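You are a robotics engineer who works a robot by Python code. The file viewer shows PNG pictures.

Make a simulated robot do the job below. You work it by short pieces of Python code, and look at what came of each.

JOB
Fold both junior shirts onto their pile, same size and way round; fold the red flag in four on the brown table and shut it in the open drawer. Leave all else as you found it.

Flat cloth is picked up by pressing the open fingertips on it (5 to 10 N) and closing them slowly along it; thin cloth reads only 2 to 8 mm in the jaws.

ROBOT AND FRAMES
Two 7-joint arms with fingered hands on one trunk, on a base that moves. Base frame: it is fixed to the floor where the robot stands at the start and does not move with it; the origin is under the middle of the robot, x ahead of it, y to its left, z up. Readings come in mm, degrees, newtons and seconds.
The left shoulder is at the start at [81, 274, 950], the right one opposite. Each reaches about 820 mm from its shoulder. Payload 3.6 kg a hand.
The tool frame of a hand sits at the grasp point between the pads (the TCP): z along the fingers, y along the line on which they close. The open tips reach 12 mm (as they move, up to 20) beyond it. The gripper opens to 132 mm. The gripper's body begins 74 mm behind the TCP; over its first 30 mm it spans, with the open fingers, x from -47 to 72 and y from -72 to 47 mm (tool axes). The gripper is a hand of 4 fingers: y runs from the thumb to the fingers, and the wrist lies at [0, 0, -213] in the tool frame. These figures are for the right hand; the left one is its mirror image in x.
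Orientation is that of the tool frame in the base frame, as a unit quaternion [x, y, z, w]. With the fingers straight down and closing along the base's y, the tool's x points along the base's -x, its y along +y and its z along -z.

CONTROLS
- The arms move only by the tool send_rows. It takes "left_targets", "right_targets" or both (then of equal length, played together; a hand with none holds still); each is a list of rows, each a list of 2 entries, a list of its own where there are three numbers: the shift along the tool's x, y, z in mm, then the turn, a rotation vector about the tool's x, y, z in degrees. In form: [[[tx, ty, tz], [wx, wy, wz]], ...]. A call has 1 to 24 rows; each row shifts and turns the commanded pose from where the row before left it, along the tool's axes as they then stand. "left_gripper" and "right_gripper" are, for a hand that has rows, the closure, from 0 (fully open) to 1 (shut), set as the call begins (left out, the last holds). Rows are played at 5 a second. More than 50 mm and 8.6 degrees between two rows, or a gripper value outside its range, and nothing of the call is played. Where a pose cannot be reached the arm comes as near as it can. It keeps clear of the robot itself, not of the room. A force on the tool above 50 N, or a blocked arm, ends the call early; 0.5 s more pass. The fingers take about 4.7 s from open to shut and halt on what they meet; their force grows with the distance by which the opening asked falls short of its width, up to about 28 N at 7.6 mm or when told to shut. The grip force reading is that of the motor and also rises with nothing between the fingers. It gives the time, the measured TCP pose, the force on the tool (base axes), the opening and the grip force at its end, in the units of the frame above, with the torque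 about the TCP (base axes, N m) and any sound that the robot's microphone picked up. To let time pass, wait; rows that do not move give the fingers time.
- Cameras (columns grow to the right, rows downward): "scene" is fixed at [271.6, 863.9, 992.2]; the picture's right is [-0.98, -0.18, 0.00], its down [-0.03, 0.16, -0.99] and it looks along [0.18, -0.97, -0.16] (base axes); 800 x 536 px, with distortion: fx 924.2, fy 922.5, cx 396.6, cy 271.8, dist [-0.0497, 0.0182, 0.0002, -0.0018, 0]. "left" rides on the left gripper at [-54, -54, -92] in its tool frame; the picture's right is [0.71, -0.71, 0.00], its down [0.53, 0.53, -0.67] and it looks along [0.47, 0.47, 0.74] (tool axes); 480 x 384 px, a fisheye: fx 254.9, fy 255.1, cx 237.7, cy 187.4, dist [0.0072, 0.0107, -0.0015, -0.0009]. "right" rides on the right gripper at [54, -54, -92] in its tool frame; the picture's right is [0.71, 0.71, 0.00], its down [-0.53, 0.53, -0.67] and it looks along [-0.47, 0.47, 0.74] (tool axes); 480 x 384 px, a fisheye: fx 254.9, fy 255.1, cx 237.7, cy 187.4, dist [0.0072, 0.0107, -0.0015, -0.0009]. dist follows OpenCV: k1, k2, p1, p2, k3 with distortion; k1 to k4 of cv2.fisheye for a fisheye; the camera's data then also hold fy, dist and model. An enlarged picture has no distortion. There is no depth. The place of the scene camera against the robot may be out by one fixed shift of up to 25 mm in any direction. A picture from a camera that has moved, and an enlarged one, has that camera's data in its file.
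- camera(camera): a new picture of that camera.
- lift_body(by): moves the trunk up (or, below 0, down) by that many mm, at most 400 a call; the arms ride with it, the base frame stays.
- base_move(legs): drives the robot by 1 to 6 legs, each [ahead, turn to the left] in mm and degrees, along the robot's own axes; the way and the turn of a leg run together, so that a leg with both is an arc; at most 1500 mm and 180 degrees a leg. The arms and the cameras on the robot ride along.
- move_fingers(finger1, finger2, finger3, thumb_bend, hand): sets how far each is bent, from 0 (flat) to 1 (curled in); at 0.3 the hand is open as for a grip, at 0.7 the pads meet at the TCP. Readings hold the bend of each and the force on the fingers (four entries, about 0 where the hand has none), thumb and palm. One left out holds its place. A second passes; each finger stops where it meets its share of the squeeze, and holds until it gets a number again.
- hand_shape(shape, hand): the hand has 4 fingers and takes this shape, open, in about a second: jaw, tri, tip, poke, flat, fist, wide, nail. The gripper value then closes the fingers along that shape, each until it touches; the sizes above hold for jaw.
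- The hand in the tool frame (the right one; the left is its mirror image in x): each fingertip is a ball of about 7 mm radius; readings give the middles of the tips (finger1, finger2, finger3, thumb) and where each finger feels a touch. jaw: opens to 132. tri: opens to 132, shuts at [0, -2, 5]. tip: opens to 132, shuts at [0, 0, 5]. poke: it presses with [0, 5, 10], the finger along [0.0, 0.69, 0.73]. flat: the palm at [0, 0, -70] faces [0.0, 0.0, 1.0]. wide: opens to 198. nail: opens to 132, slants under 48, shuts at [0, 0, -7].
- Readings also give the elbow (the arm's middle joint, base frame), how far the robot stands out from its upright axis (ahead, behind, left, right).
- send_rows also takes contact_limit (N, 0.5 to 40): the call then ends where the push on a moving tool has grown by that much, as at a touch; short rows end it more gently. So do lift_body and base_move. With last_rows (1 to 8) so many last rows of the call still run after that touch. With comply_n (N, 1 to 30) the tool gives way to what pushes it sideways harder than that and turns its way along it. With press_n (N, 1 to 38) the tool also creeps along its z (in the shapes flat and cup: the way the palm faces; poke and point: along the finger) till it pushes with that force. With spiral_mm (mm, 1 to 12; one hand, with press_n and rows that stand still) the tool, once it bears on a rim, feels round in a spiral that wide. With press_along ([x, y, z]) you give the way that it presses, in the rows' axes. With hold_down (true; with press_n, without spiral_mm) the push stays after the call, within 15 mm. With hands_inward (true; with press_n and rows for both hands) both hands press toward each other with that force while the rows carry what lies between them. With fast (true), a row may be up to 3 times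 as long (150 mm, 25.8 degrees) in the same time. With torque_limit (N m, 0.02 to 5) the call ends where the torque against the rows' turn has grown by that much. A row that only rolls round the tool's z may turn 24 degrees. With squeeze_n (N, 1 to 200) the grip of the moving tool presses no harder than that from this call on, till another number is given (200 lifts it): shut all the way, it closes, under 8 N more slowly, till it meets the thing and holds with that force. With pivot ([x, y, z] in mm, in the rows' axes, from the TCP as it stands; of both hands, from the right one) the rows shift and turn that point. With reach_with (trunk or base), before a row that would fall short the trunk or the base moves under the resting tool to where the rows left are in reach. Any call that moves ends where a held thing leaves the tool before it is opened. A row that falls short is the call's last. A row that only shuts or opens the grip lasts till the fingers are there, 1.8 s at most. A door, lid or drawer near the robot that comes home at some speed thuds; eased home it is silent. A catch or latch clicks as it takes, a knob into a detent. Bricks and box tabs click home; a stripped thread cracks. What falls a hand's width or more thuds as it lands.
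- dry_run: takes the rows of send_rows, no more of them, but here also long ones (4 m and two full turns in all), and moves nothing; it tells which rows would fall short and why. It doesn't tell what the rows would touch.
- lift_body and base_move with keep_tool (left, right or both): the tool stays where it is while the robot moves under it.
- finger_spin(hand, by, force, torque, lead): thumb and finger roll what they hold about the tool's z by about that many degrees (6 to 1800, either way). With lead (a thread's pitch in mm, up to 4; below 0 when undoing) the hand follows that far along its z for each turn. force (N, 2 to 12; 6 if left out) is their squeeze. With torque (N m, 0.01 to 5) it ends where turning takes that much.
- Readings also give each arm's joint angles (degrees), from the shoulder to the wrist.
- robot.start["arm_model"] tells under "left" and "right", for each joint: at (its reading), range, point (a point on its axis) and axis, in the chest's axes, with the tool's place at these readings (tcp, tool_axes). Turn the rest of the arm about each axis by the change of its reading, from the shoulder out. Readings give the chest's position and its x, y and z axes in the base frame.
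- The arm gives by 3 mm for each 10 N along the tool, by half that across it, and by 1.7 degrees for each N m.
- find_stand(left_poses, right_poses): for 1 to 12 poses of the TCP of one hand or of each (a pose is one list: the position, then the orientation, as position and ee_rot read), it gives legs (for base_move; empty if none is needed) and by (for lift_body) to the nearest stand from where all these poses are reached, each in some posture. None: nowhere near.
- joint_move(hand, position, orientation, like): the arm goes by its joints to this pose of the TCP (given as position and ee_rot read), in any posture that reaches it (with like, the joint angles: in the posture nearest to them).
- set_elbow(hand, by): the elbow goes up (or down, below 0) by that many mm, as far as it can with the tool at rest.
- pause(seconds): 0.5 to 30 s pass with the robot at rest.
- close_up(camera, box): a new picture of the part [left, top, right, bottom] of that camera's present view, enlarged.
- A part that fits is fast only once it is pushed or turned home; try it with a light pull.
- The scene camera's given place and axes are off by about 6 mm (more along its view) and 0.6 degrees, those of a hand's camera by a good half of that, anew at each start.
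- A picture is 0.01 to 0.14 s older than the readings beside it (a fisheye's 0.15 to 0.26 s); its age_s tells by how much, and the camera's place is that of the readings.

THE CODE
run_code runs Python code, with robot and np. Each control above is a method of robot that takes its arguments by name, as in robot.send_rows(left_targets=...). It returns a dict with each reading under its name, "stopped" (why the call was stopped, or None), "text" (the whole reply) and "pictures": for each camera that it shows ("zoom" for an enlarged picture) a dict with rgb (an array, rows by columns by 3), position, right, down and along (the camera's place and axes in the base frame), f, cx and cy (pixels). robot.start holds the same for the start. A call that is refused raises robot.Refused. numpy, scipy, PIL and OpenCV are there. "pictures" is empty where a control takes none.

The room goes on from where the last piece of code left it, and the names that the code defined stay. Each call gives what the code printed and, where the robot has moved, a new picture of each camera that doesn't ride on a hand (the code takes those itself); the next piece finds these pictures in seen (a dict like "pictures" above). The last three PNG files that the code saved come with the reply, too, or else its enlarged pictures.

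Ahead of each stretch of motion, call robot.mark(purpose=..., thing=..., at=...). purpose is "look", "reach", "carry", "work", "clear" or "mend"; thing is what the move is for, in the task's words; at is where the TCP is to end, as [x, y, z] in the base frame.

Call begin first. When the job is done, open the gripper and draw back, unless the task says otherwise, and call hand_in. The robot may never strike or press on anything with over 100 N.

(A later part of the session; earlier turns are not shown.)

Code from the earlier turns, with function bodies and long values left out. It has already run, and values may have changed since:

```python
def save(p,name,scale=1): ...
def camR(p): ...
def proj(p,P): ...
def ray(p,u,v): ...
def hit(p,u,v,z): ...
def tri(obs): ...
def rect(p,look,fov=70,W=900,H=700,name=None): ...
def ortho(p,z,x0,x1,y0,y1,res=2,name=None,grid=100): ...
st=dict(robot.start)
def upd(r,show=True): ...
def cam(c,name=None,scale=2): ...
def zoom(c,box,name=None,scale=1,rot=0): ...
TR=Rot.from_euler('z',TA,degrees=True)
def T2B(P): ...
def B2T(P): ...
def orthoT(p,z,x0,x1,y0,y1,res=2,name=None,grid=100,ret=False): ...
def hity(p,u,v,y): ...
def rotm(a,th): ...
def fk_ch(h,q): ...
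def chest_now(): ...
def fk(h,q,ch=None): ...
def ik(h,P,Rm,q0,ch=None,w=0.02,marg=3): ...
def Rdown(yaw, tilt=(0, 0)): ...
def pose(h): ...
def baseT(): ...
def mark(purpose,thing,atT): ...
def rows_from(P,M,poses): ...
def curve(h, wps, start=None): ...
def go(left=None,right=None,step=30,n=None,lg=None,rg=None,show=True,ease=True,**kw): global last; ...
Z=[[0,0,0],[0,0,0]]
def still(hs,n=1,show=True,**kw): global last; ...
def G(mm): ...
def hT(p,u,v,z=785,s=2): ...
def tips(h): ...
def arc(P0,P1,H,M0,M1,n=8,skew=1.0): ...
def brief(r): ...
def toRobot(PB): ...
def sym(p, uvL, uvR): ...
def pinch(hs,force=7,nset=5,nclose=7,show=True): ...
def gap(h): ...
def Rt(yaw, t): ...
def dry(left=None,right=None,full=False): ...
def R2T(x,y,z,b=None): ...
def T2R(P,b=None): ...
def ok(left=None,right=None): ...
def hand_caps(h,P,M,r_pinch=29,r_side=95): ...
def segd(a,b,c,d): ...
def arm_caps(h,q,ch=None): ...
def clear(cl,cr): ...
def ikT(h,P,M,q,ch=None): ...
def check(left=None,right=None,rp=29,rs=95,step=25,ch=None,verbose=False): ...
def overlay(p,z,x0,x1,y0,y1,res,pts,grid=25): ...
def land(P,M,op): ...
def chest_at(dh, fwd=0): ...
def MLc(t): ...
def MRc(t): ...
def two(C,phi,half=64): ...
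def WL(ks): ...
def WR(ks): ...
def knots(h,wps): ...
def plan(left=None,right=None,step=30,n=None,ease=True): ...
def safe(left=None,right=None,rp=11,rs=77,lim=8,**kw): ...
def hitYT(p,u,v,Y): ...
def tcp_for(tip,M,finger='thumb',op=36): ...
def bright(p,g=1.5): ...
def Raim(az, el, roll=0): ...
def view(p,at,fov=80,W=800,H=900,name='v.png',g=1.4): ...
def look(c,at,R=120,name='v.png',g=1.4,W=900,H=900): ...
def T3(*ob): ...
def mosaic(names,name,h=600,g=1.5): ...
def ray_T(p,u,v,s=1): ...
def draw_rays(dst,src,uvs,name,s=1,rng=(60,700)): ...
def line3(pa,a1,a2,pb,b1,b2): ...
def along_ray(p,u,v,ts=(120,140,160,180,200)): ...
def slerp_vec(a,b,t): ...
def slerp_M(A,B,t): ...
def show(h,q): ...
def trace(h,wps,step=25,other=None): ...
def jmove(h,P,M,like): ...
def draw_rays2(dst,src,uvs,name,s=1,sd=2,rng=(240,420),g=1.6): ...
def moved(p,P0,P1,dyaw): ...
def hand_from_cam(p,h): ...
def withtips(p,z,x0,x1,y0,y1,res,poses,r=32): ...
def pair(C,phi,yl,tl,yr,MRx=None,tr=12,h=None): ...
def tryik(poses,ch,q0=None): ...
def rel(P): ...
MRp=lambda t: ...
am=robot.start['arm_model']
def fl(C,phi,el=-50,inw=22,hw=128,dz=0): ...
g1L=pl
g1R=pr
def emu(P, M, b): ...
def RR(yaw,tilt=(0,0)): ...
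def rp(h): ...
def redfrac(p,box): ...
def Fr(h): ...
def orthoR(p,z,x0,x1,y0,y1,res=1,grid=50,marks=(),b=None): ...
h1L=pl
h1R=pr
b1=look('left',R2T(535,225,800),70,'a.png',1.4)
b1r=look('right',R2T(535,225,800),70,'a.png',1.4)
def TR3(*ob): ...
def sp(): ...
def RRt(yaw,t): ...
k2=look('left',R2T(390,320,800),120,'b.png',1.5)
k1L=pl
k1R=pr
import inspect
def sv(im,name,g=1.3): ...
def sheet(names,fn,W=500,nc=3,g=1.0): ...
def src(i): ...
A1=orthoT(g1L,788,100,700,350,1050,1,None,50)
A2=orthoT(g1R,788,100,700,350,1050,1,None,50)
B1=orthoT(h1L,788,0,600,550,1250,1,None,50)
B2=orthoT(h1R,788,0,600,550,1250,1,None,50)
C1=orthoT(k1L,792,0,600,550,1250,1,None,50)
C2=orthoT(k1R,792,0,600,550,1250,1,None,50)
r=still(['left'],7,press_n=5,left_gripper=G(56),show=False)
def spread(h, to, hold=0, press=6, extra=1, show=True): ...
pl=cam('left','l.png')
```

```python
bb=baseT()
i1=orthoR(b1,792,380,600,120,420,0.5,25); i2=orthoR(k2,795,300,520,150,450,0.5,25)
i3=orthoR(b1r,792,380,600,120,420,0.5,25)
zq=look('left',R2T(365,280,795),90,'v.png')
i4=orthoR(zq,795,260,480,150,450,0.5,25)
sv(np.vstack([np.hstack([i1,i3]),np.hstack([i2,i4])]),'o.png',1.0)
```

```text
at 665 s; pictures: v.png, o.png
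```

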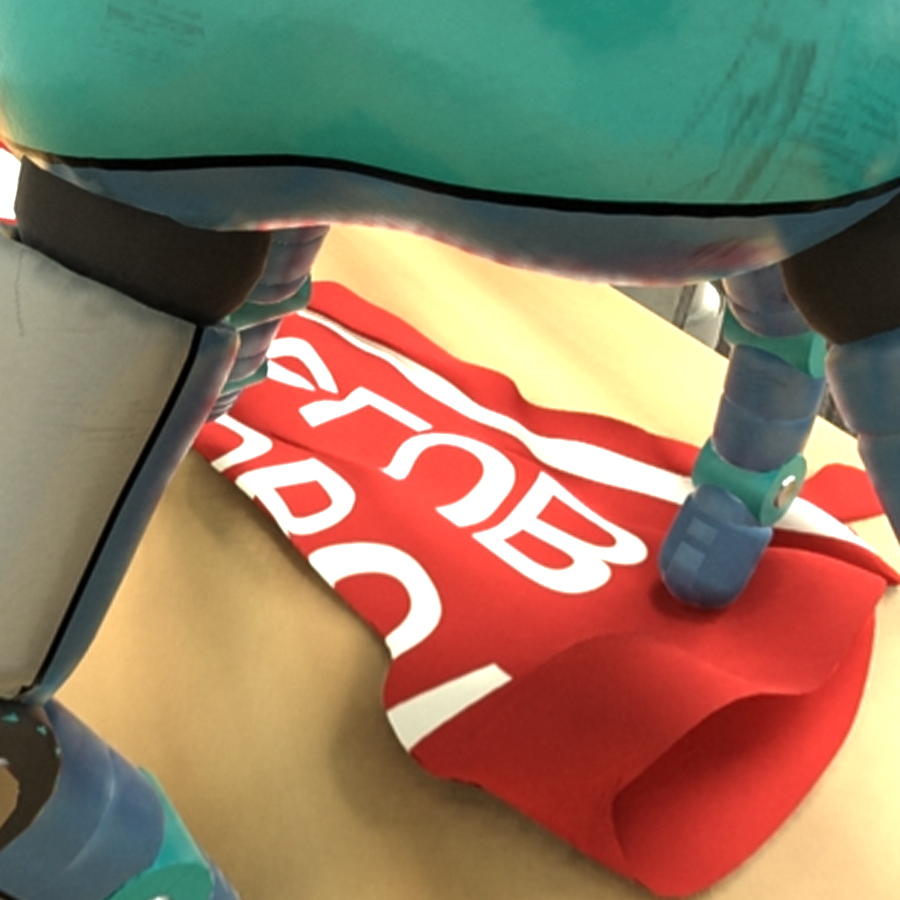

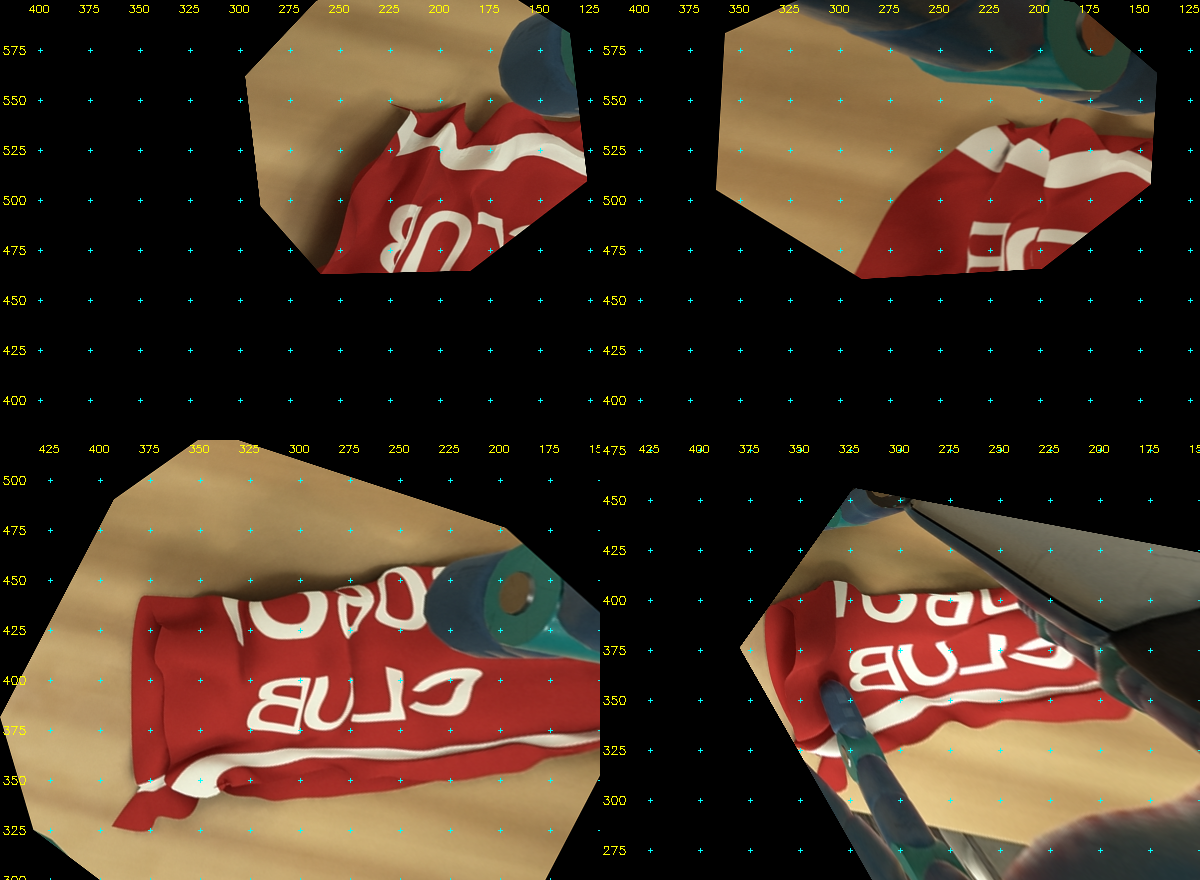

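```python
print({k:st[k] for k in st if 'torque' in k}); print(am['left']['range'])
print(np.round(st['left_joint angles']),np.round(st['right_joint angles']))
for yaw in (230,250,270):
    Lw=[(R2T(393,325,830),RR(188)),(R2T(410,230,885),RR((184+yaw)/2)),(R2T(420,150,860),RR(yaw)),(R2T(422,140,800),RR(yaw))]
    print(yaw); check(left=Lw,rp=20,rs=95); dry(left=Lw)
```

```text
{'left_ft_torque': [-0.3, 0.13, 0.03], 'right_ft_torque': [0.1, -0.04, 0.0]}
[[-66.0, 170.0], [-23.0, 147.0], [-147.0, 147.0], [2.0, 144.0], [-164.0, 164.0], [-115.0, 115.0], [-172.0, 172.0]]
[ 59.  75. -68. 117. -99.  76.  59.] [ 83.  27. -82.  92. -97.  79. -39.]
230
n 13 hands (16.5, 'palm', 'cam', 12) arms (67.8, 'fore', 'cam', 12) ik err 0.0 q end {'left': [72, 44, -73, 106, -102, 85, 126], 'right': [83, 27, -82, 92, -97, 79, -39]}
[9 rows] every row is in reach
250
n 17 hands (16.5, 'palm', 'cam', 16) arms (67.8, 'fore', 'cam', 16) ik err 0.0 q end {'left': [71, 44, -72, 106, -102, 86, 146], 'right': [83, 27, -82, 92, -97, 79, -39]}
[12 rows] every row is in reach
270
n 21 hands (16.5, 'palm', 'cam', 20) arms (67.8, 'fore', 'cam', 20) ik err 0.0 q end {'left': [71, 44, -72, 106, -103, 86, 166], 'right': [83, 27, -82, 92, -97, 79, -39]}
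[15 rows] every row is in reach
at 668 s; pictures: scene
```

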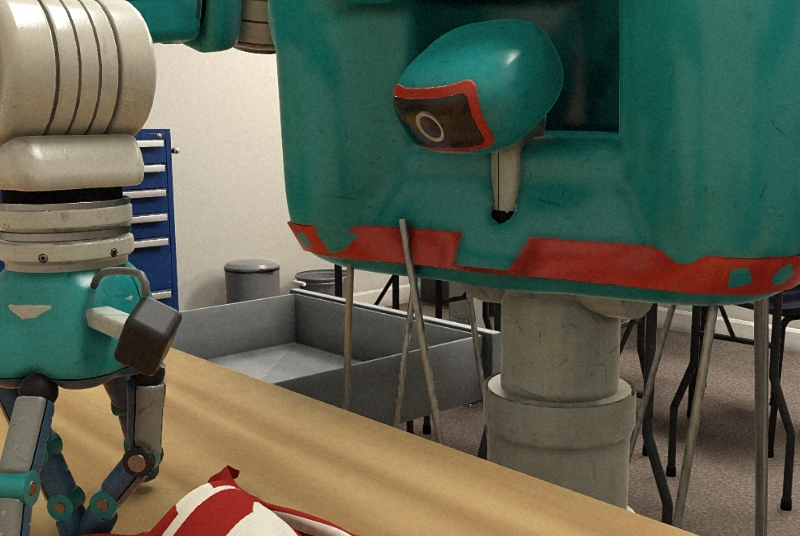

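```python
mark('work','red flag',R2T(360,288,796))
r=go(left=[(R2T(388,327,820),RR(184)),(R2T(368,298,835),RR(186)),(R2T(360,288,826),RR(186))],n=8,lg=G(43),show=False)
print(rp('left'),gap('left'))
pl=cam('left','l.png')
M=RR(186)
sv(orthoR(pl,793,270,490,150,430,0.35,25,marks=[(R2T(360,288,797),M,28.5)]),'o.png')
```

```text
[359.3 289.5 823.1] 56.5
at 670 s; pictures: scene, l.png, o.png
```

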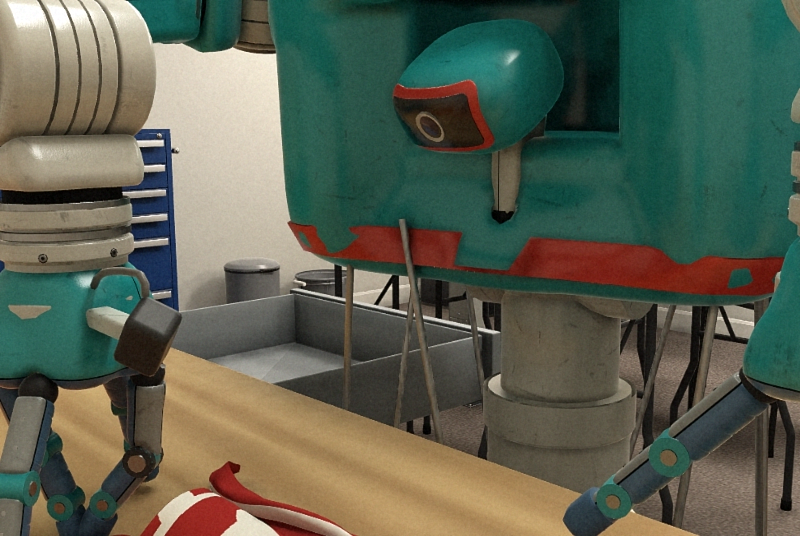

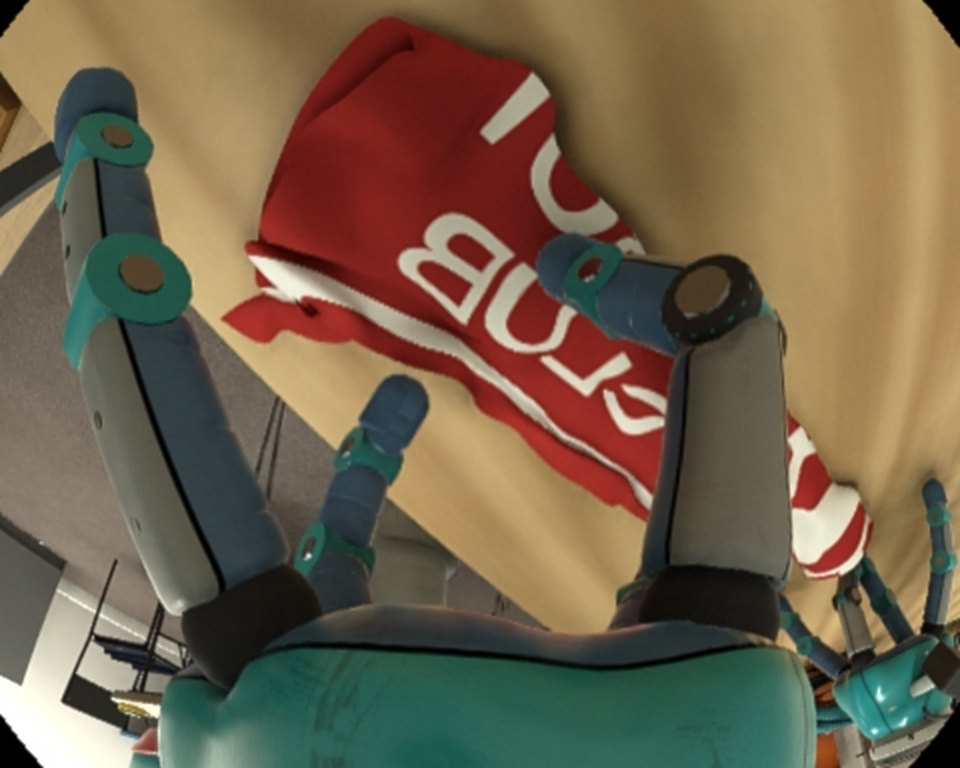

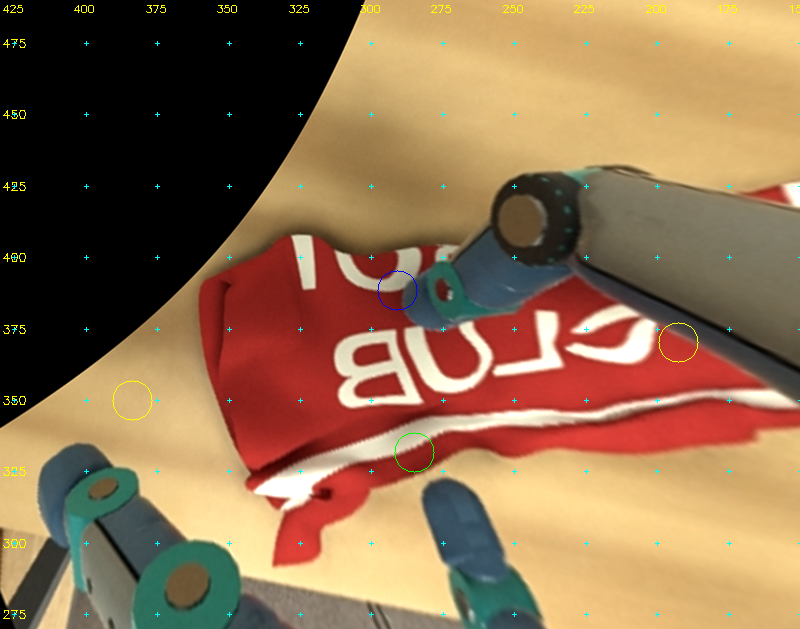

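```python
z1=look('left',R2T(325,325,792),45,'v.png',1.5)
z2=look('left',R2T(365,345,792),55,'v2.png',1.7)
z3=look('right',R2T(390,0,800),75,'v3.png',1.5)
```

```text
at 674 s; pictures: v.png, v2.png, v3.png
```

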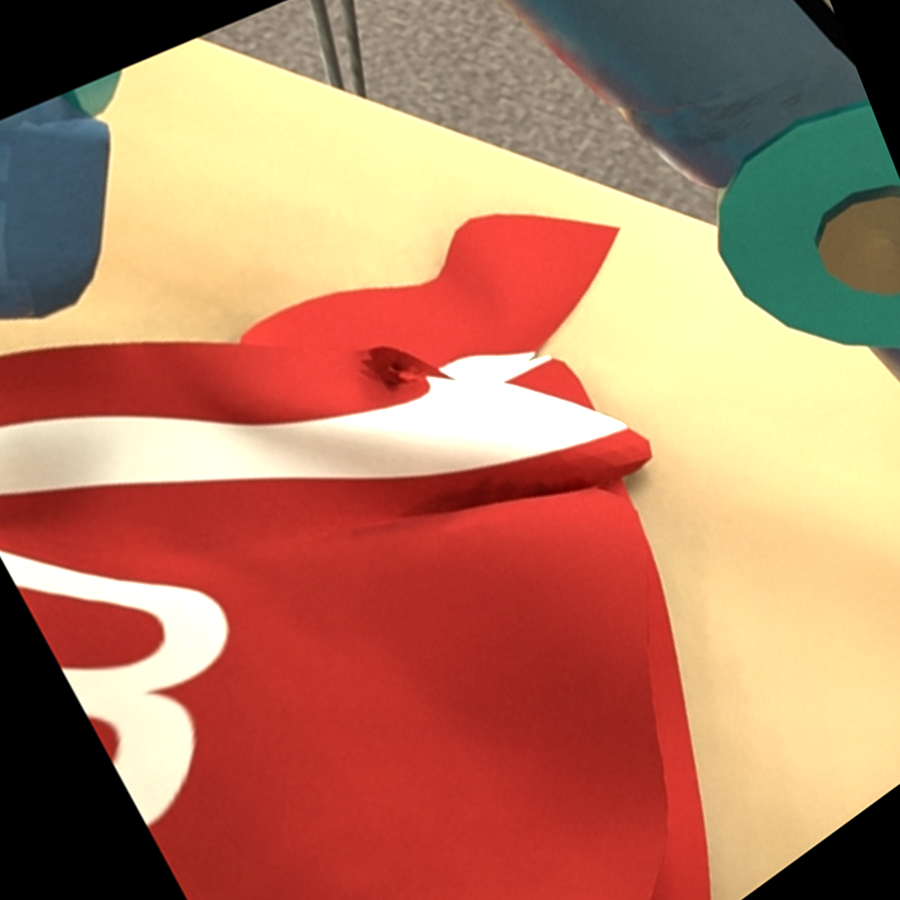

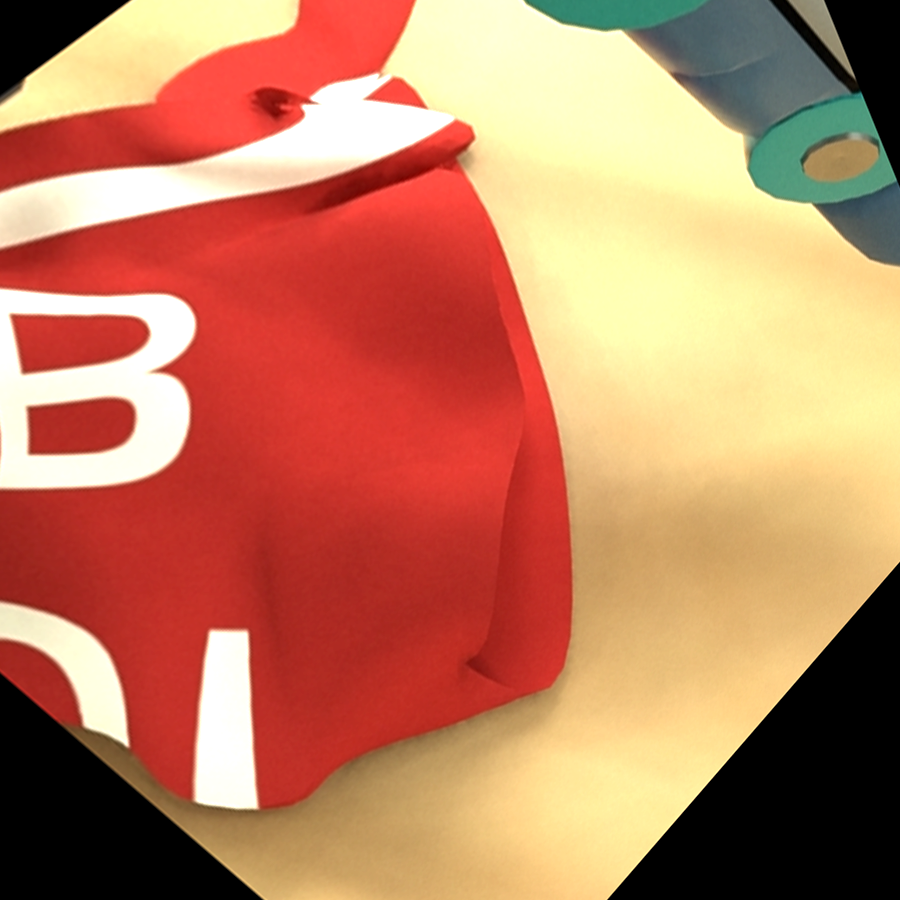

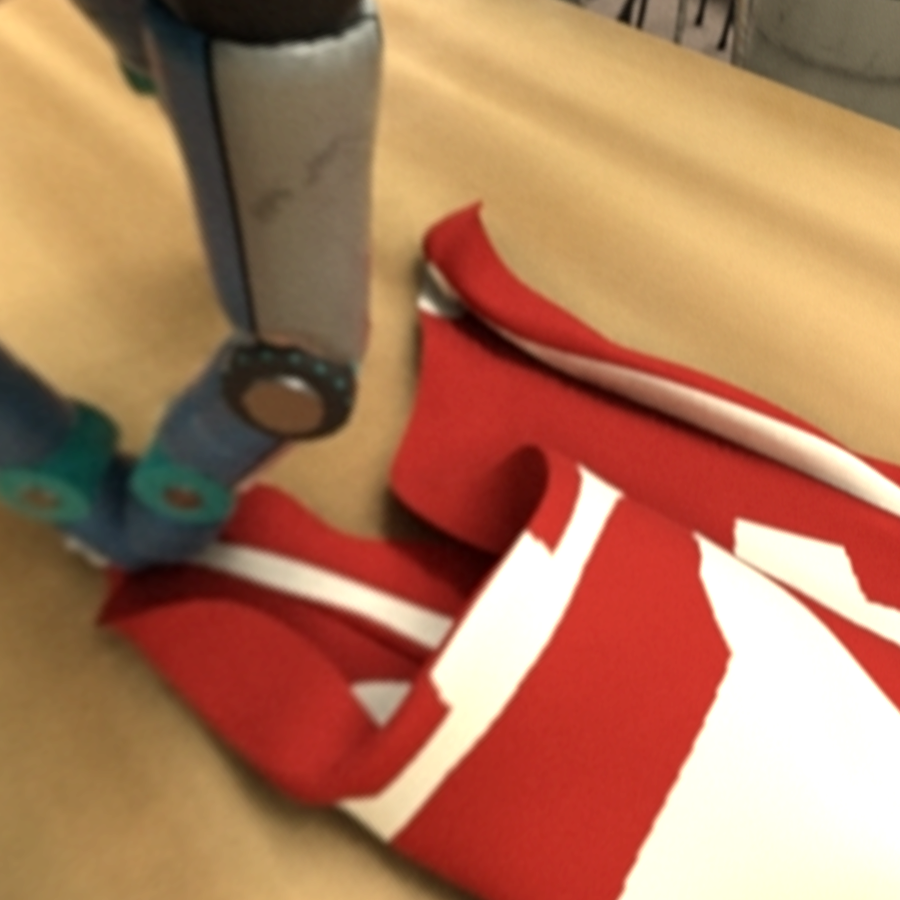

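```python
def bal(h):
    P,M=pose(h); T=np.array(st[h+'_ft_torque'])@TR.as_matrix(); F=np.array(st[h+'_force'])@TR.as_matrix()
    tl=T@M; N=F[2]; d=-tl[0]/(gap(h)/2000.)   # load on finger minus load on thumb
    return dict(N=round(N,1),finger=round((N+d)/2,1),thumb=round((N-d)/2,1),t=tl.round(2).tolist())
print('free',bal('left'))
go(left=[(R2T(363,287,799),RR(186))],n=3,show=False,ease=False)
still(['left'],4,press_n=9,show=False)
print(rp('left'),bal('left'),st['left_finger forces'])
pl=cam('left','l.png')
```

```text
free {'N': np.float64(0.2), 'finger': np.float64(-0.6), 'thumb': np.float64(0.8), 't': [0.04, -0.0, -0.03]}
[363.3 286.8 793.8] {'N': np.float64(9.4), 'finger': np.float64(2.8), 'thumb': np.float64(6.6), 't': [0.11, -0.03, -0.05]} [0.1, 0.1, 0.1, 0.1, 0.2, 0.1]
at 678 s; pictures: scene, l.png
```

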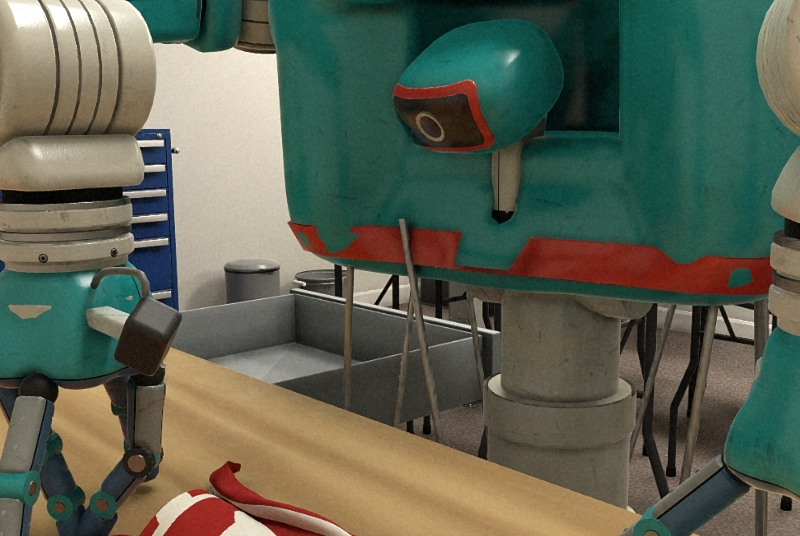

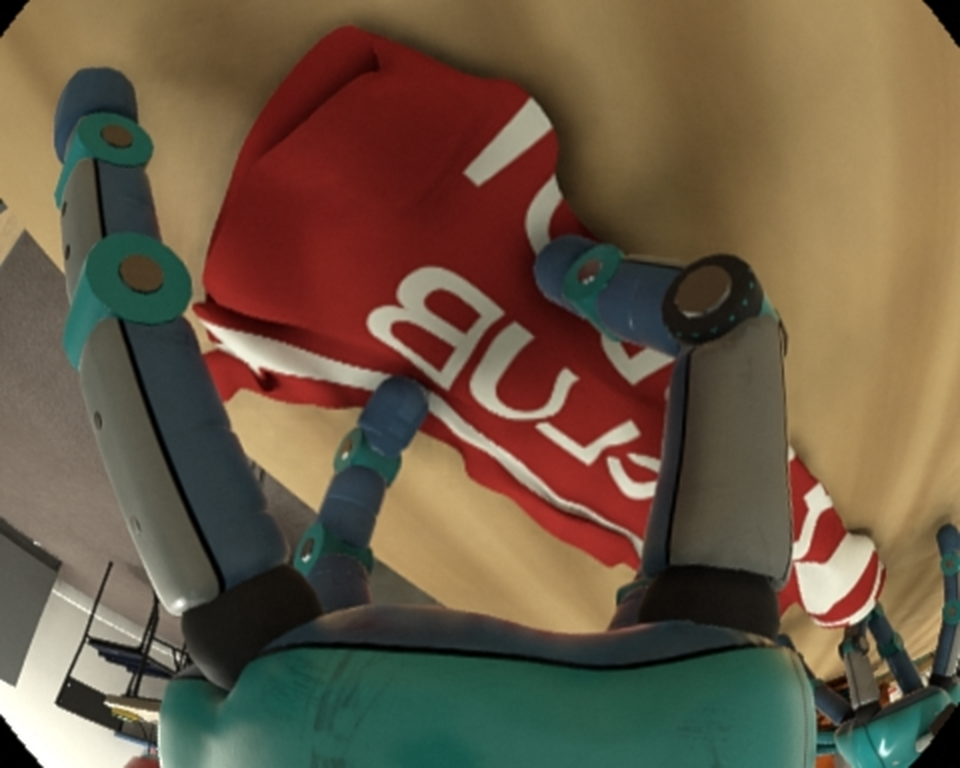

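```python
def spread(h,to,hold=0,press=9,extra=1,tilt=0,show=True):
    # open the tips under a light press; hold=+1 keeps the thumb still, -1 the finger, 0 the middle
    g0=gap(h)-14; d=to-g0; n=max(2,int(round(abs(d)/28.1*5)))
    rows=[[[0,hold*d/2/n,0],[tilt/2 if i<2 else 0,0,0]] for i in range(n)]+[Z]*extra
    r=upd(robot.send_rows(**{h+'_targets':rows,h+'_gripper':G(to)},press_n=press),False)
    if show: print(r['stopped'],rp(h),gap(h),st[h+'_finger forces'],bal(h))
    return r
spread('left',80,hold=-1,press=9,tilt=0.9)
pl=cam('left','l.png')
sv(orthoR(pl,790,270,490,150,430,0.35,25),'o.png')
```

```text
None [380.7 287.8 793.2] 90.4 [0.0, 0.0, 0.0, 0.1, 0.0, 0.0] {'N': np.float64(10.0), 'finger': np.float64(9.8), 'thumb': np.float64(0.2), 't': [-0.43, -0.02, -0.02]}
at 682 s; pictures: scene, l.png, o.png
```

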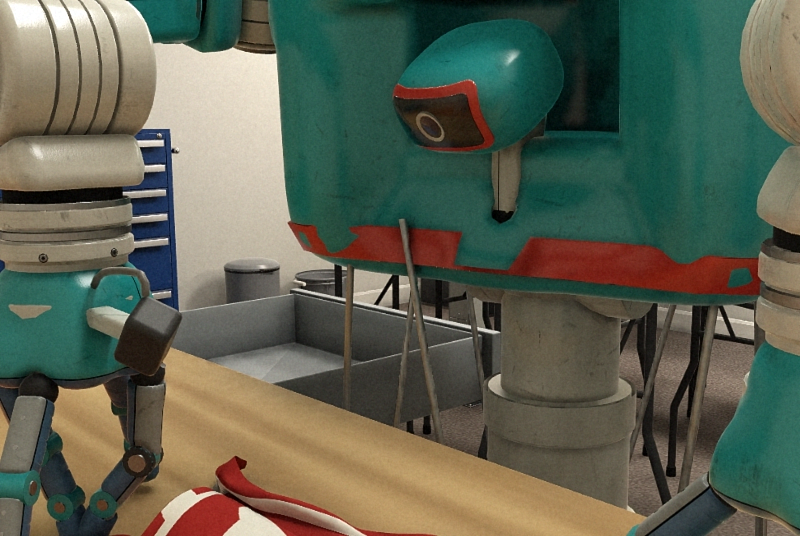

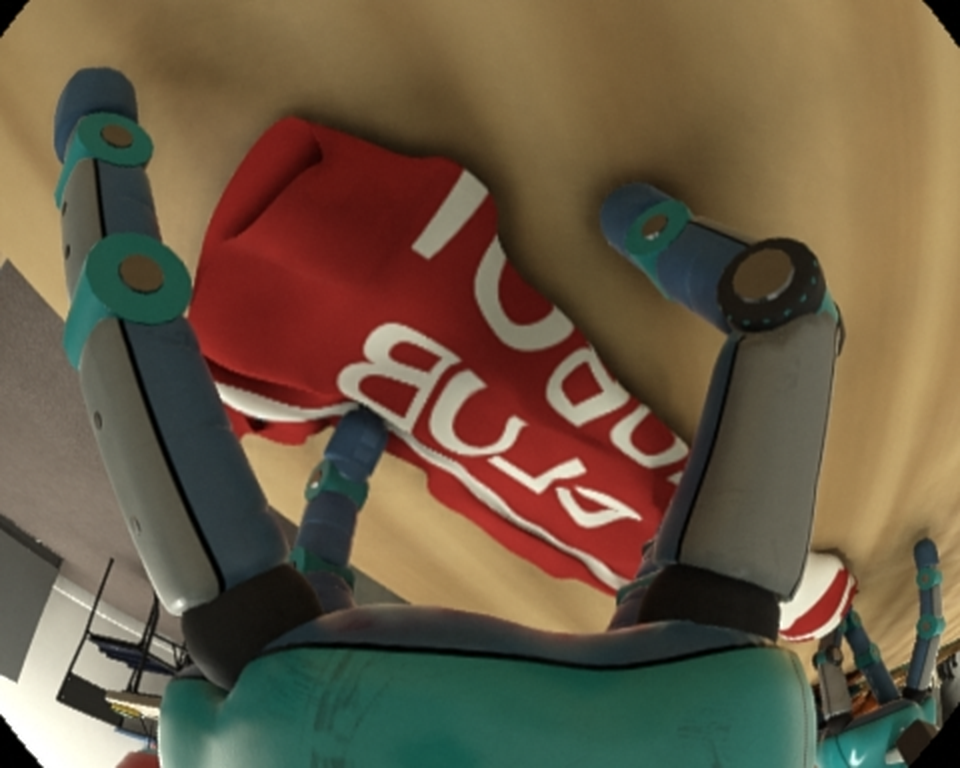

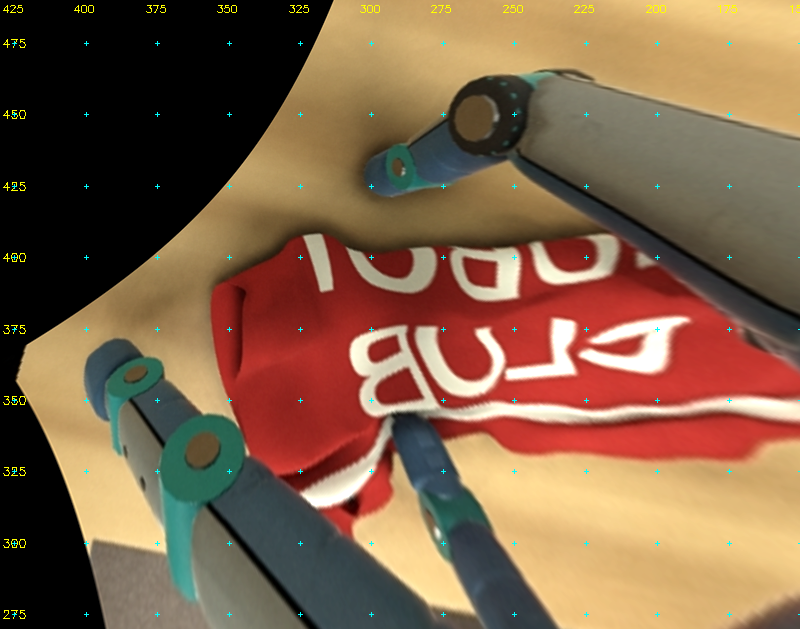

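```python
P,M=pose('left')
go(left=[(P+M@np.array([0,14,0]),M)],n=3,ease=False,press_n=7,show=False)
r=go(left=[(R2T(362,284,818),RR(186)),(R2T(352,255,832),RR(184)),(R2T(350,238,824),RR(184))],n=11,lg=G(23),show=False)
print(rp('left'),gap('left'))
pl=cam('left','l.png')
sv(orthoR(pl,793,270,490,110,390,0.35,25,marks=[(R2T(350,238,797),RR(184),18.5)]),'o.png')
```

```text
[348.7 238.3 820.2] 36.3
at 689 s; pictures: scene, l.png, o.png
```

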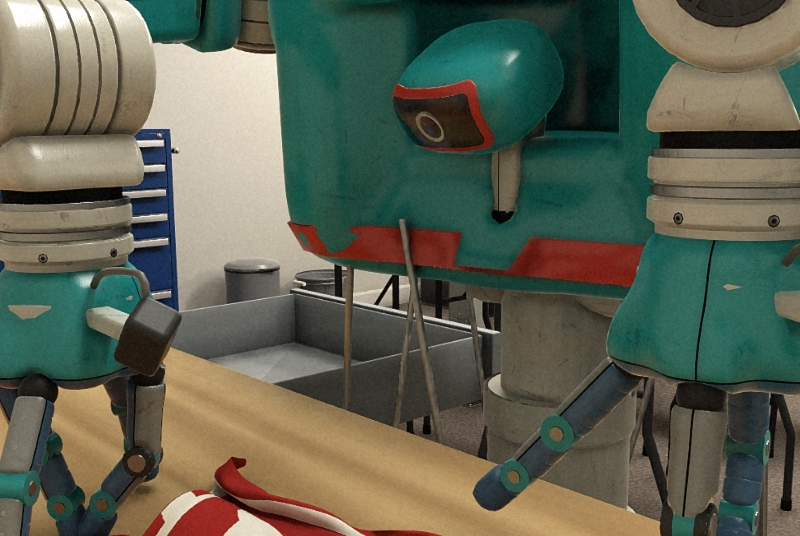

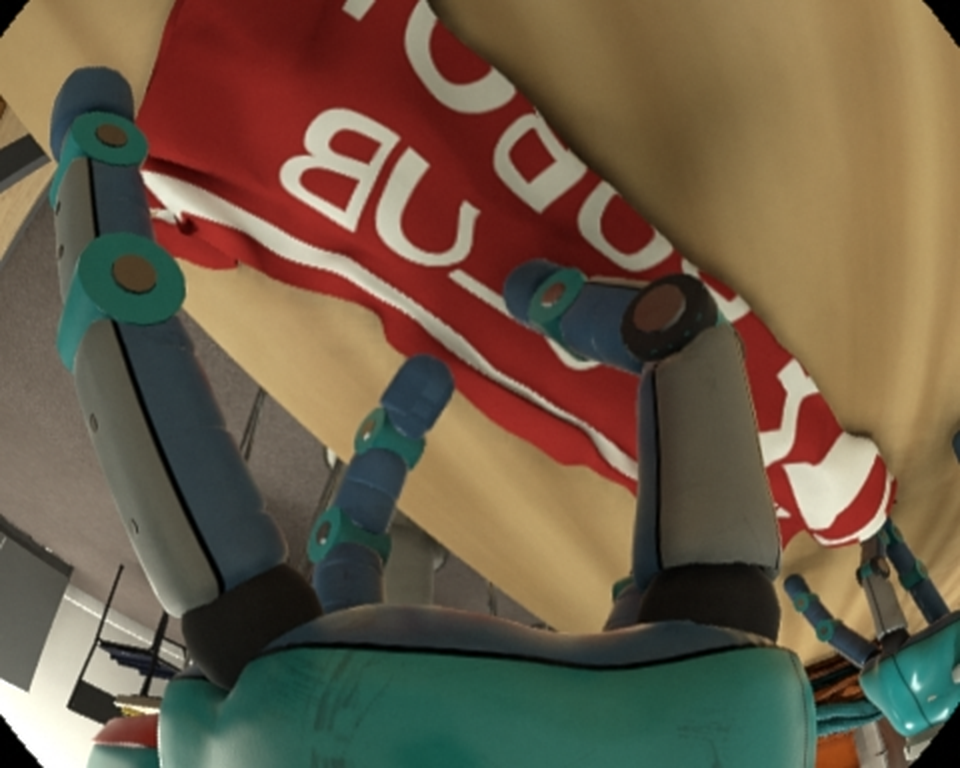

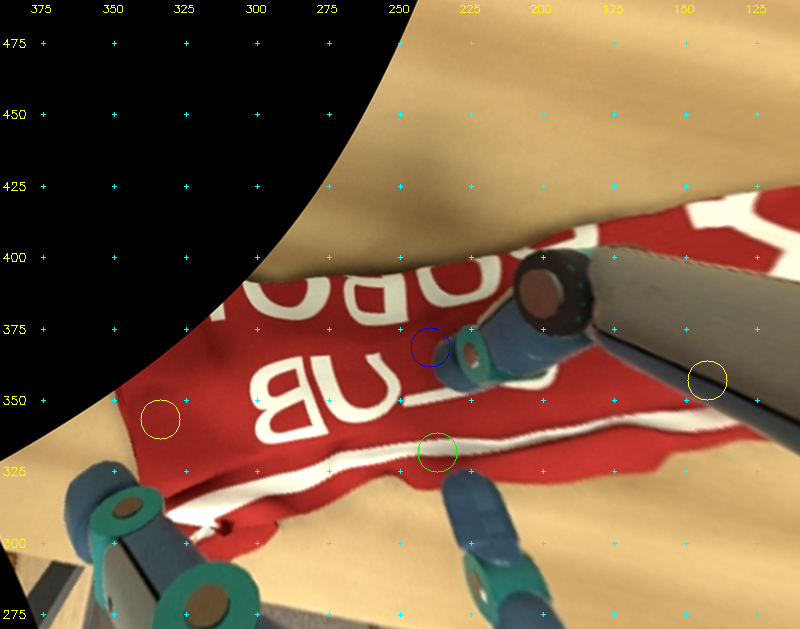

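```python
b0=bal('left'); print('free',b0)
go(left=[(R2T(346,237,799),RR(188))],n=3,show=False,ease=False)
still(['left'],4,press_n=9,show=False)
print(rp('left'),bal('left'),st['left_finger forces'])
pl0=cam('left','l0.png')
if max(st['left_finger forces'])<0.6:
    spread('left',46,hold=0,press=9)
pl=cam('left','l.png')
sv(np.hstack([orthoR(p_,790,280,440,150,340,0.3,25) for p_ in (pl0,pl)]),'o.png')
```

```text
free {'N': np.float64(0.3), 'finger': np.float64(-1.1), 'thumb': np.float64(1.4), 't': [0.04, 0.0, -0.02]}
[346.6 236.8 793.4] {'N': np.float64(9.5), 'finger': np.float64(1.7), 'thumb': np.float64(7.8), 't': [0.11, 0.01, -0.03]} [0.0, 0.1, 0.1, 0.1, 0.1, 0.0]
None [346.5 236.5 790.7] 14.6 [0.1, 0.1, 0.1, 0.0, 0.1, 0.0] {'N': np.float64(9.1), 'finger': np.float64(-1.1), 'thumb': np.float64(10.2), 't': [0.08, -0.04, -0.02]}
at 696 s; pictures: scene, l0.png, l.png, o.png
```

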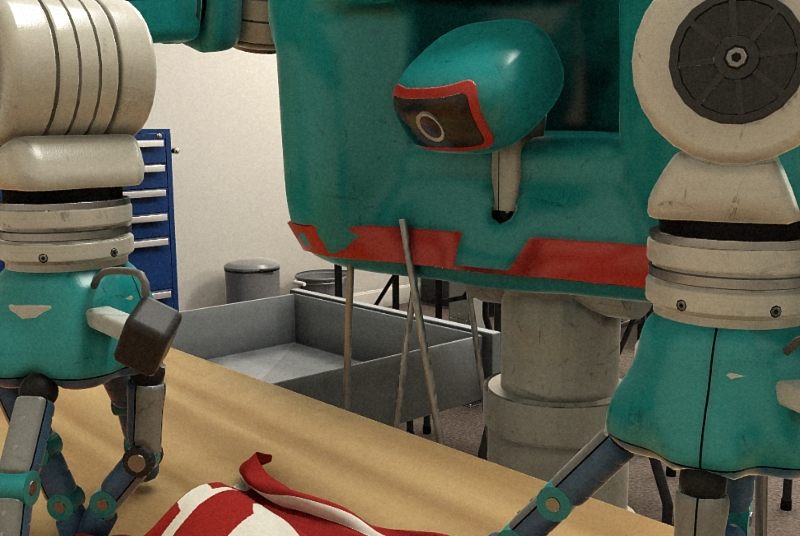

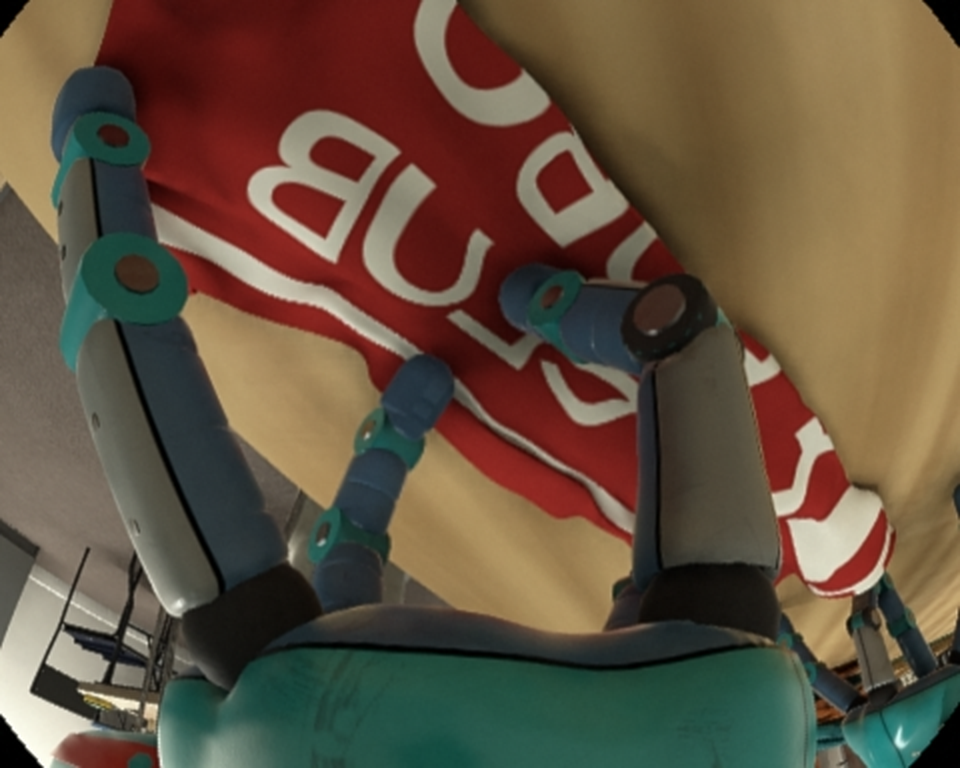

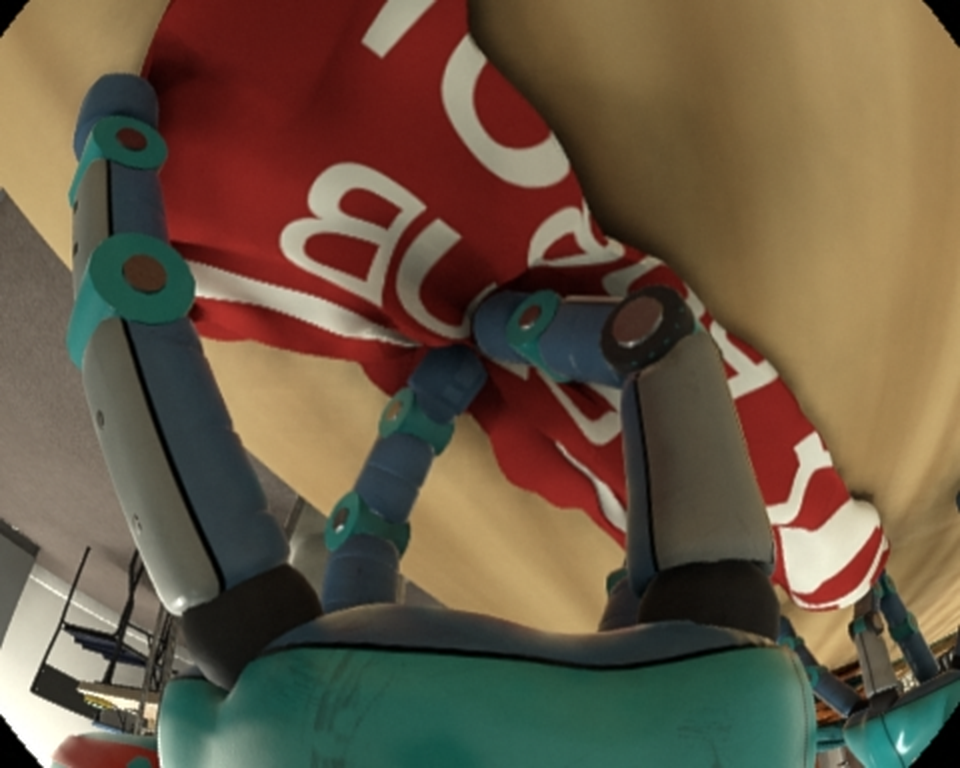

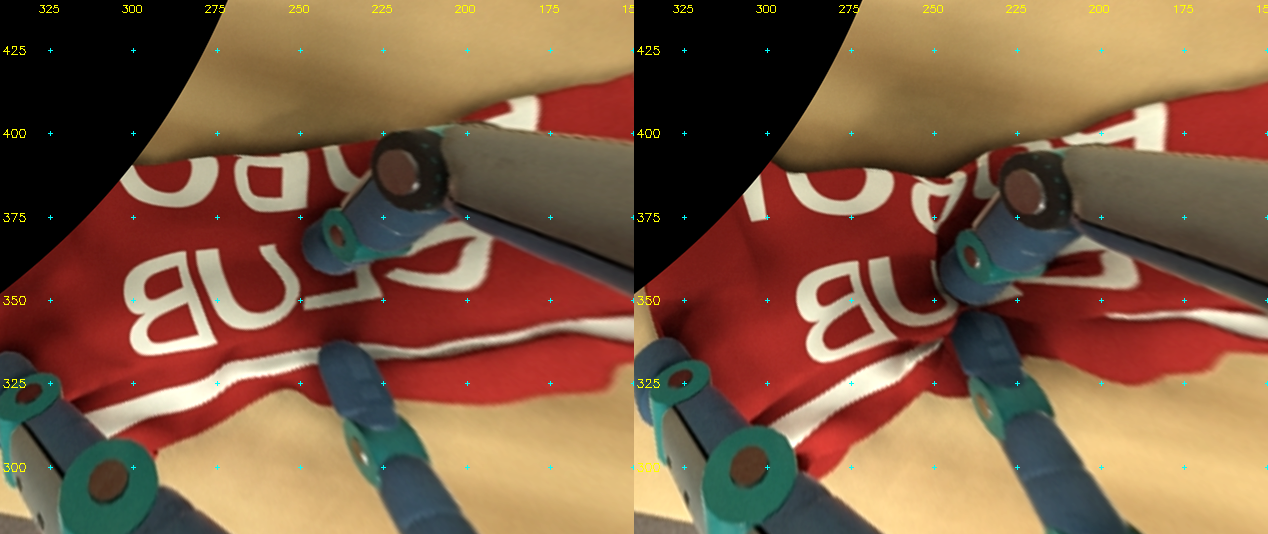

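```python
print({k:v for k,v in st.items() if k.startswith('left')})
print(G(46),G(23))
r=robot.camera(camera='left'); print(r['text'])
```

```text
{'left_position': [202.5, 524.5, 790.7], 'left_ee_rot': [0.988, -0.156, 0.003, 0.001], 'left_force': [-0.7, -0.6, 9.1], 'left_ft_torque': [0.09, 0.01, 0.02], 'left_opening': 13.0, 'left_finger_force': 0.9, 'left_shape': 'tip', 'left_bend': [0.09, 0.72, 0.1, 0.66], 'left_finger forces': [0.1, 0.1, 0.1, 0.0, 0.1, 0.0], 'left_fingertips': [[-92.8, 0.1, -6.7], [0.2, 5.2, 1.9], [91.9, 0.0, -4.9], [-0.2, -9.4, 2.0]], 'left_joint angles': [59.4, 63.6, -68.6, 127.9, -106.2, 83.3, 84.2], 'left_elbow': [-84.4, 556.9, 1045.0], "left joints allow a turn about the tool's z of": [260.0, -90.0], 'left_mean force': [-0.95, 0.75, 11.55], 'left_touch': [None, None, None, [2.2, -23.9, 13.0]], 'left hand out of reach, approached as far as the arm can': 'row 4 (row 4: the arm is stretched; short by 0.0 mm and 0.0 degrees)'}
0.6515151515151515 0.8257575757575757
taken
at 698 s; pictures: none, as the robot has not moved
```

```python
mark('mend','red flag',R2T(346,237,795))
r=still(['left'],9,press_n=4,left_gripper=G(52),show=False)
print(r['stopped'],rp('left'),gap('left'),st['left_finger forces'],bal('left'))
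pl=cam('left','l.png')
sv(orthoR(pl,790,280,440,150,340,0.25,25),'o.png')
```

```text
None [345.8 236.8 791. ] 20.0 [0.0, 0.0, 0.0, 0.0, 0.1, 0.1] {'N': np.float64(6.6), 'finger': np.float64(-1.3), 'thumb': np.float64(7.9), 't': [0.09, -0.01, -0.02]}
at 702 s; pictures: scene, l.png, o.png
```

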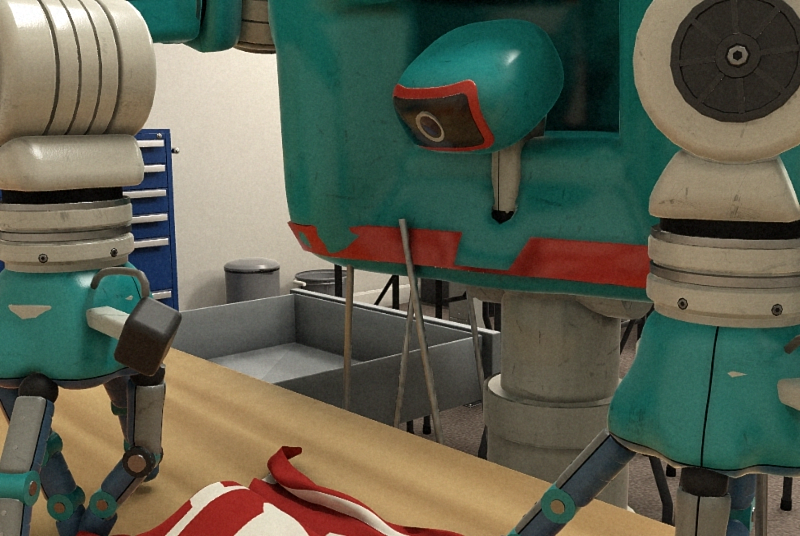

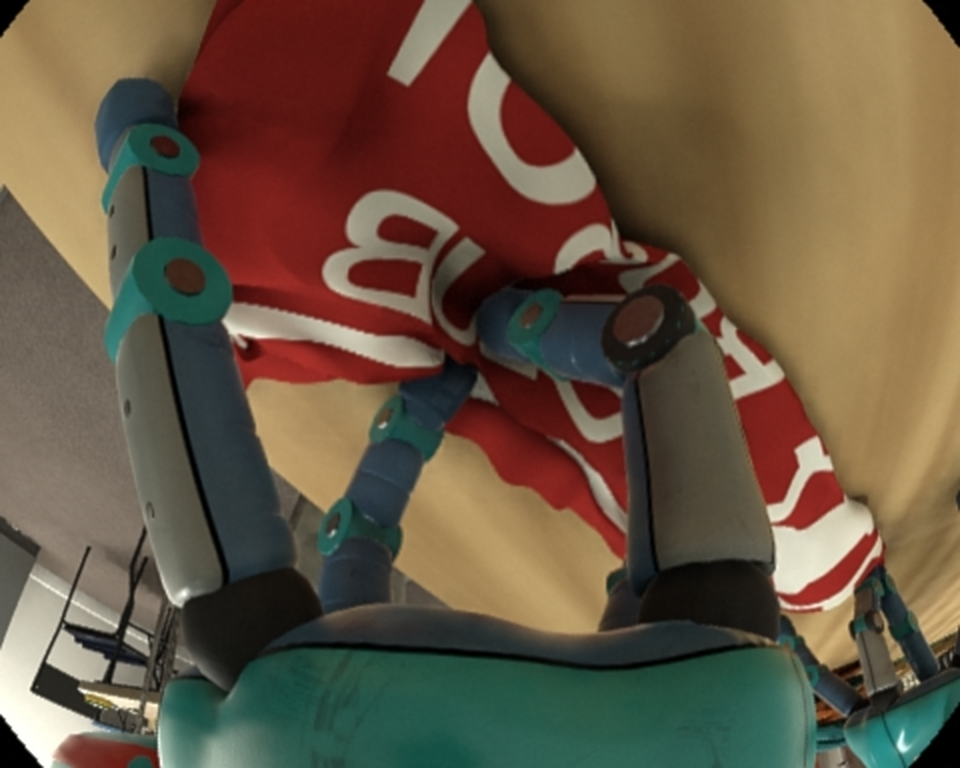

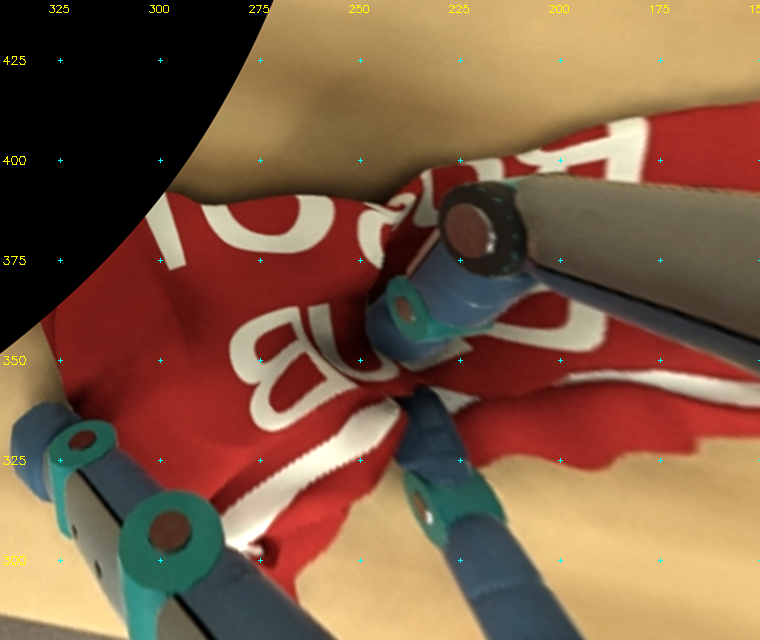

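```python
print({k:st['left_'+k] for k in ('opening','finger_force','bend','fingertips','touch')})
P,M=pose('left')
r=go(left=[(P+[0,0,4],M)],n=1,show=False)
print(rp('left'),{k:st['left_'+k] for k in ('opening','finger_force','bend','fingertips','touch')},bal('left'))
pl=cam('left','l.png')
sv(orthoR(pl,790,280,440,150,340,0.25,25),'o.png')
```

```text
{'opening': 16.5, 'finger_force': 1.0, 'bend': [0.11, 0.7, 0.11, 0.66], 'fingertips': [[-90.8, -0.1, -4.0], [0.5, 10.1, 3.6], [90.0, -0.3, -4.3], [-0.4, -9.9, 2.0]], 'touch': [None, None, None, [2.2, -23.9, 13.0]]}
[346.  236.8 793.3] {'opening': 16.5, 'finger_force': 0.9, 'bend': [0.1, 0.67, 0.08, 0.65], 'fingertips': [[-90.9, -0.1, -5.1], [0.6, 13.3, 4.2], [92.9, -0.3, -6.3], [0.6, -13.3, 4.3]], 'touch': [None, None, None, [2.2, -23.9, 13.0]]} {'N': np.float64(1.3), 'finger': np.float64(-1.8), 'thumb': np.float64(3.1), 't': [0.07, 0.01, -0.01]}
at 704 s; pictures: scene, l.png, o.png
```

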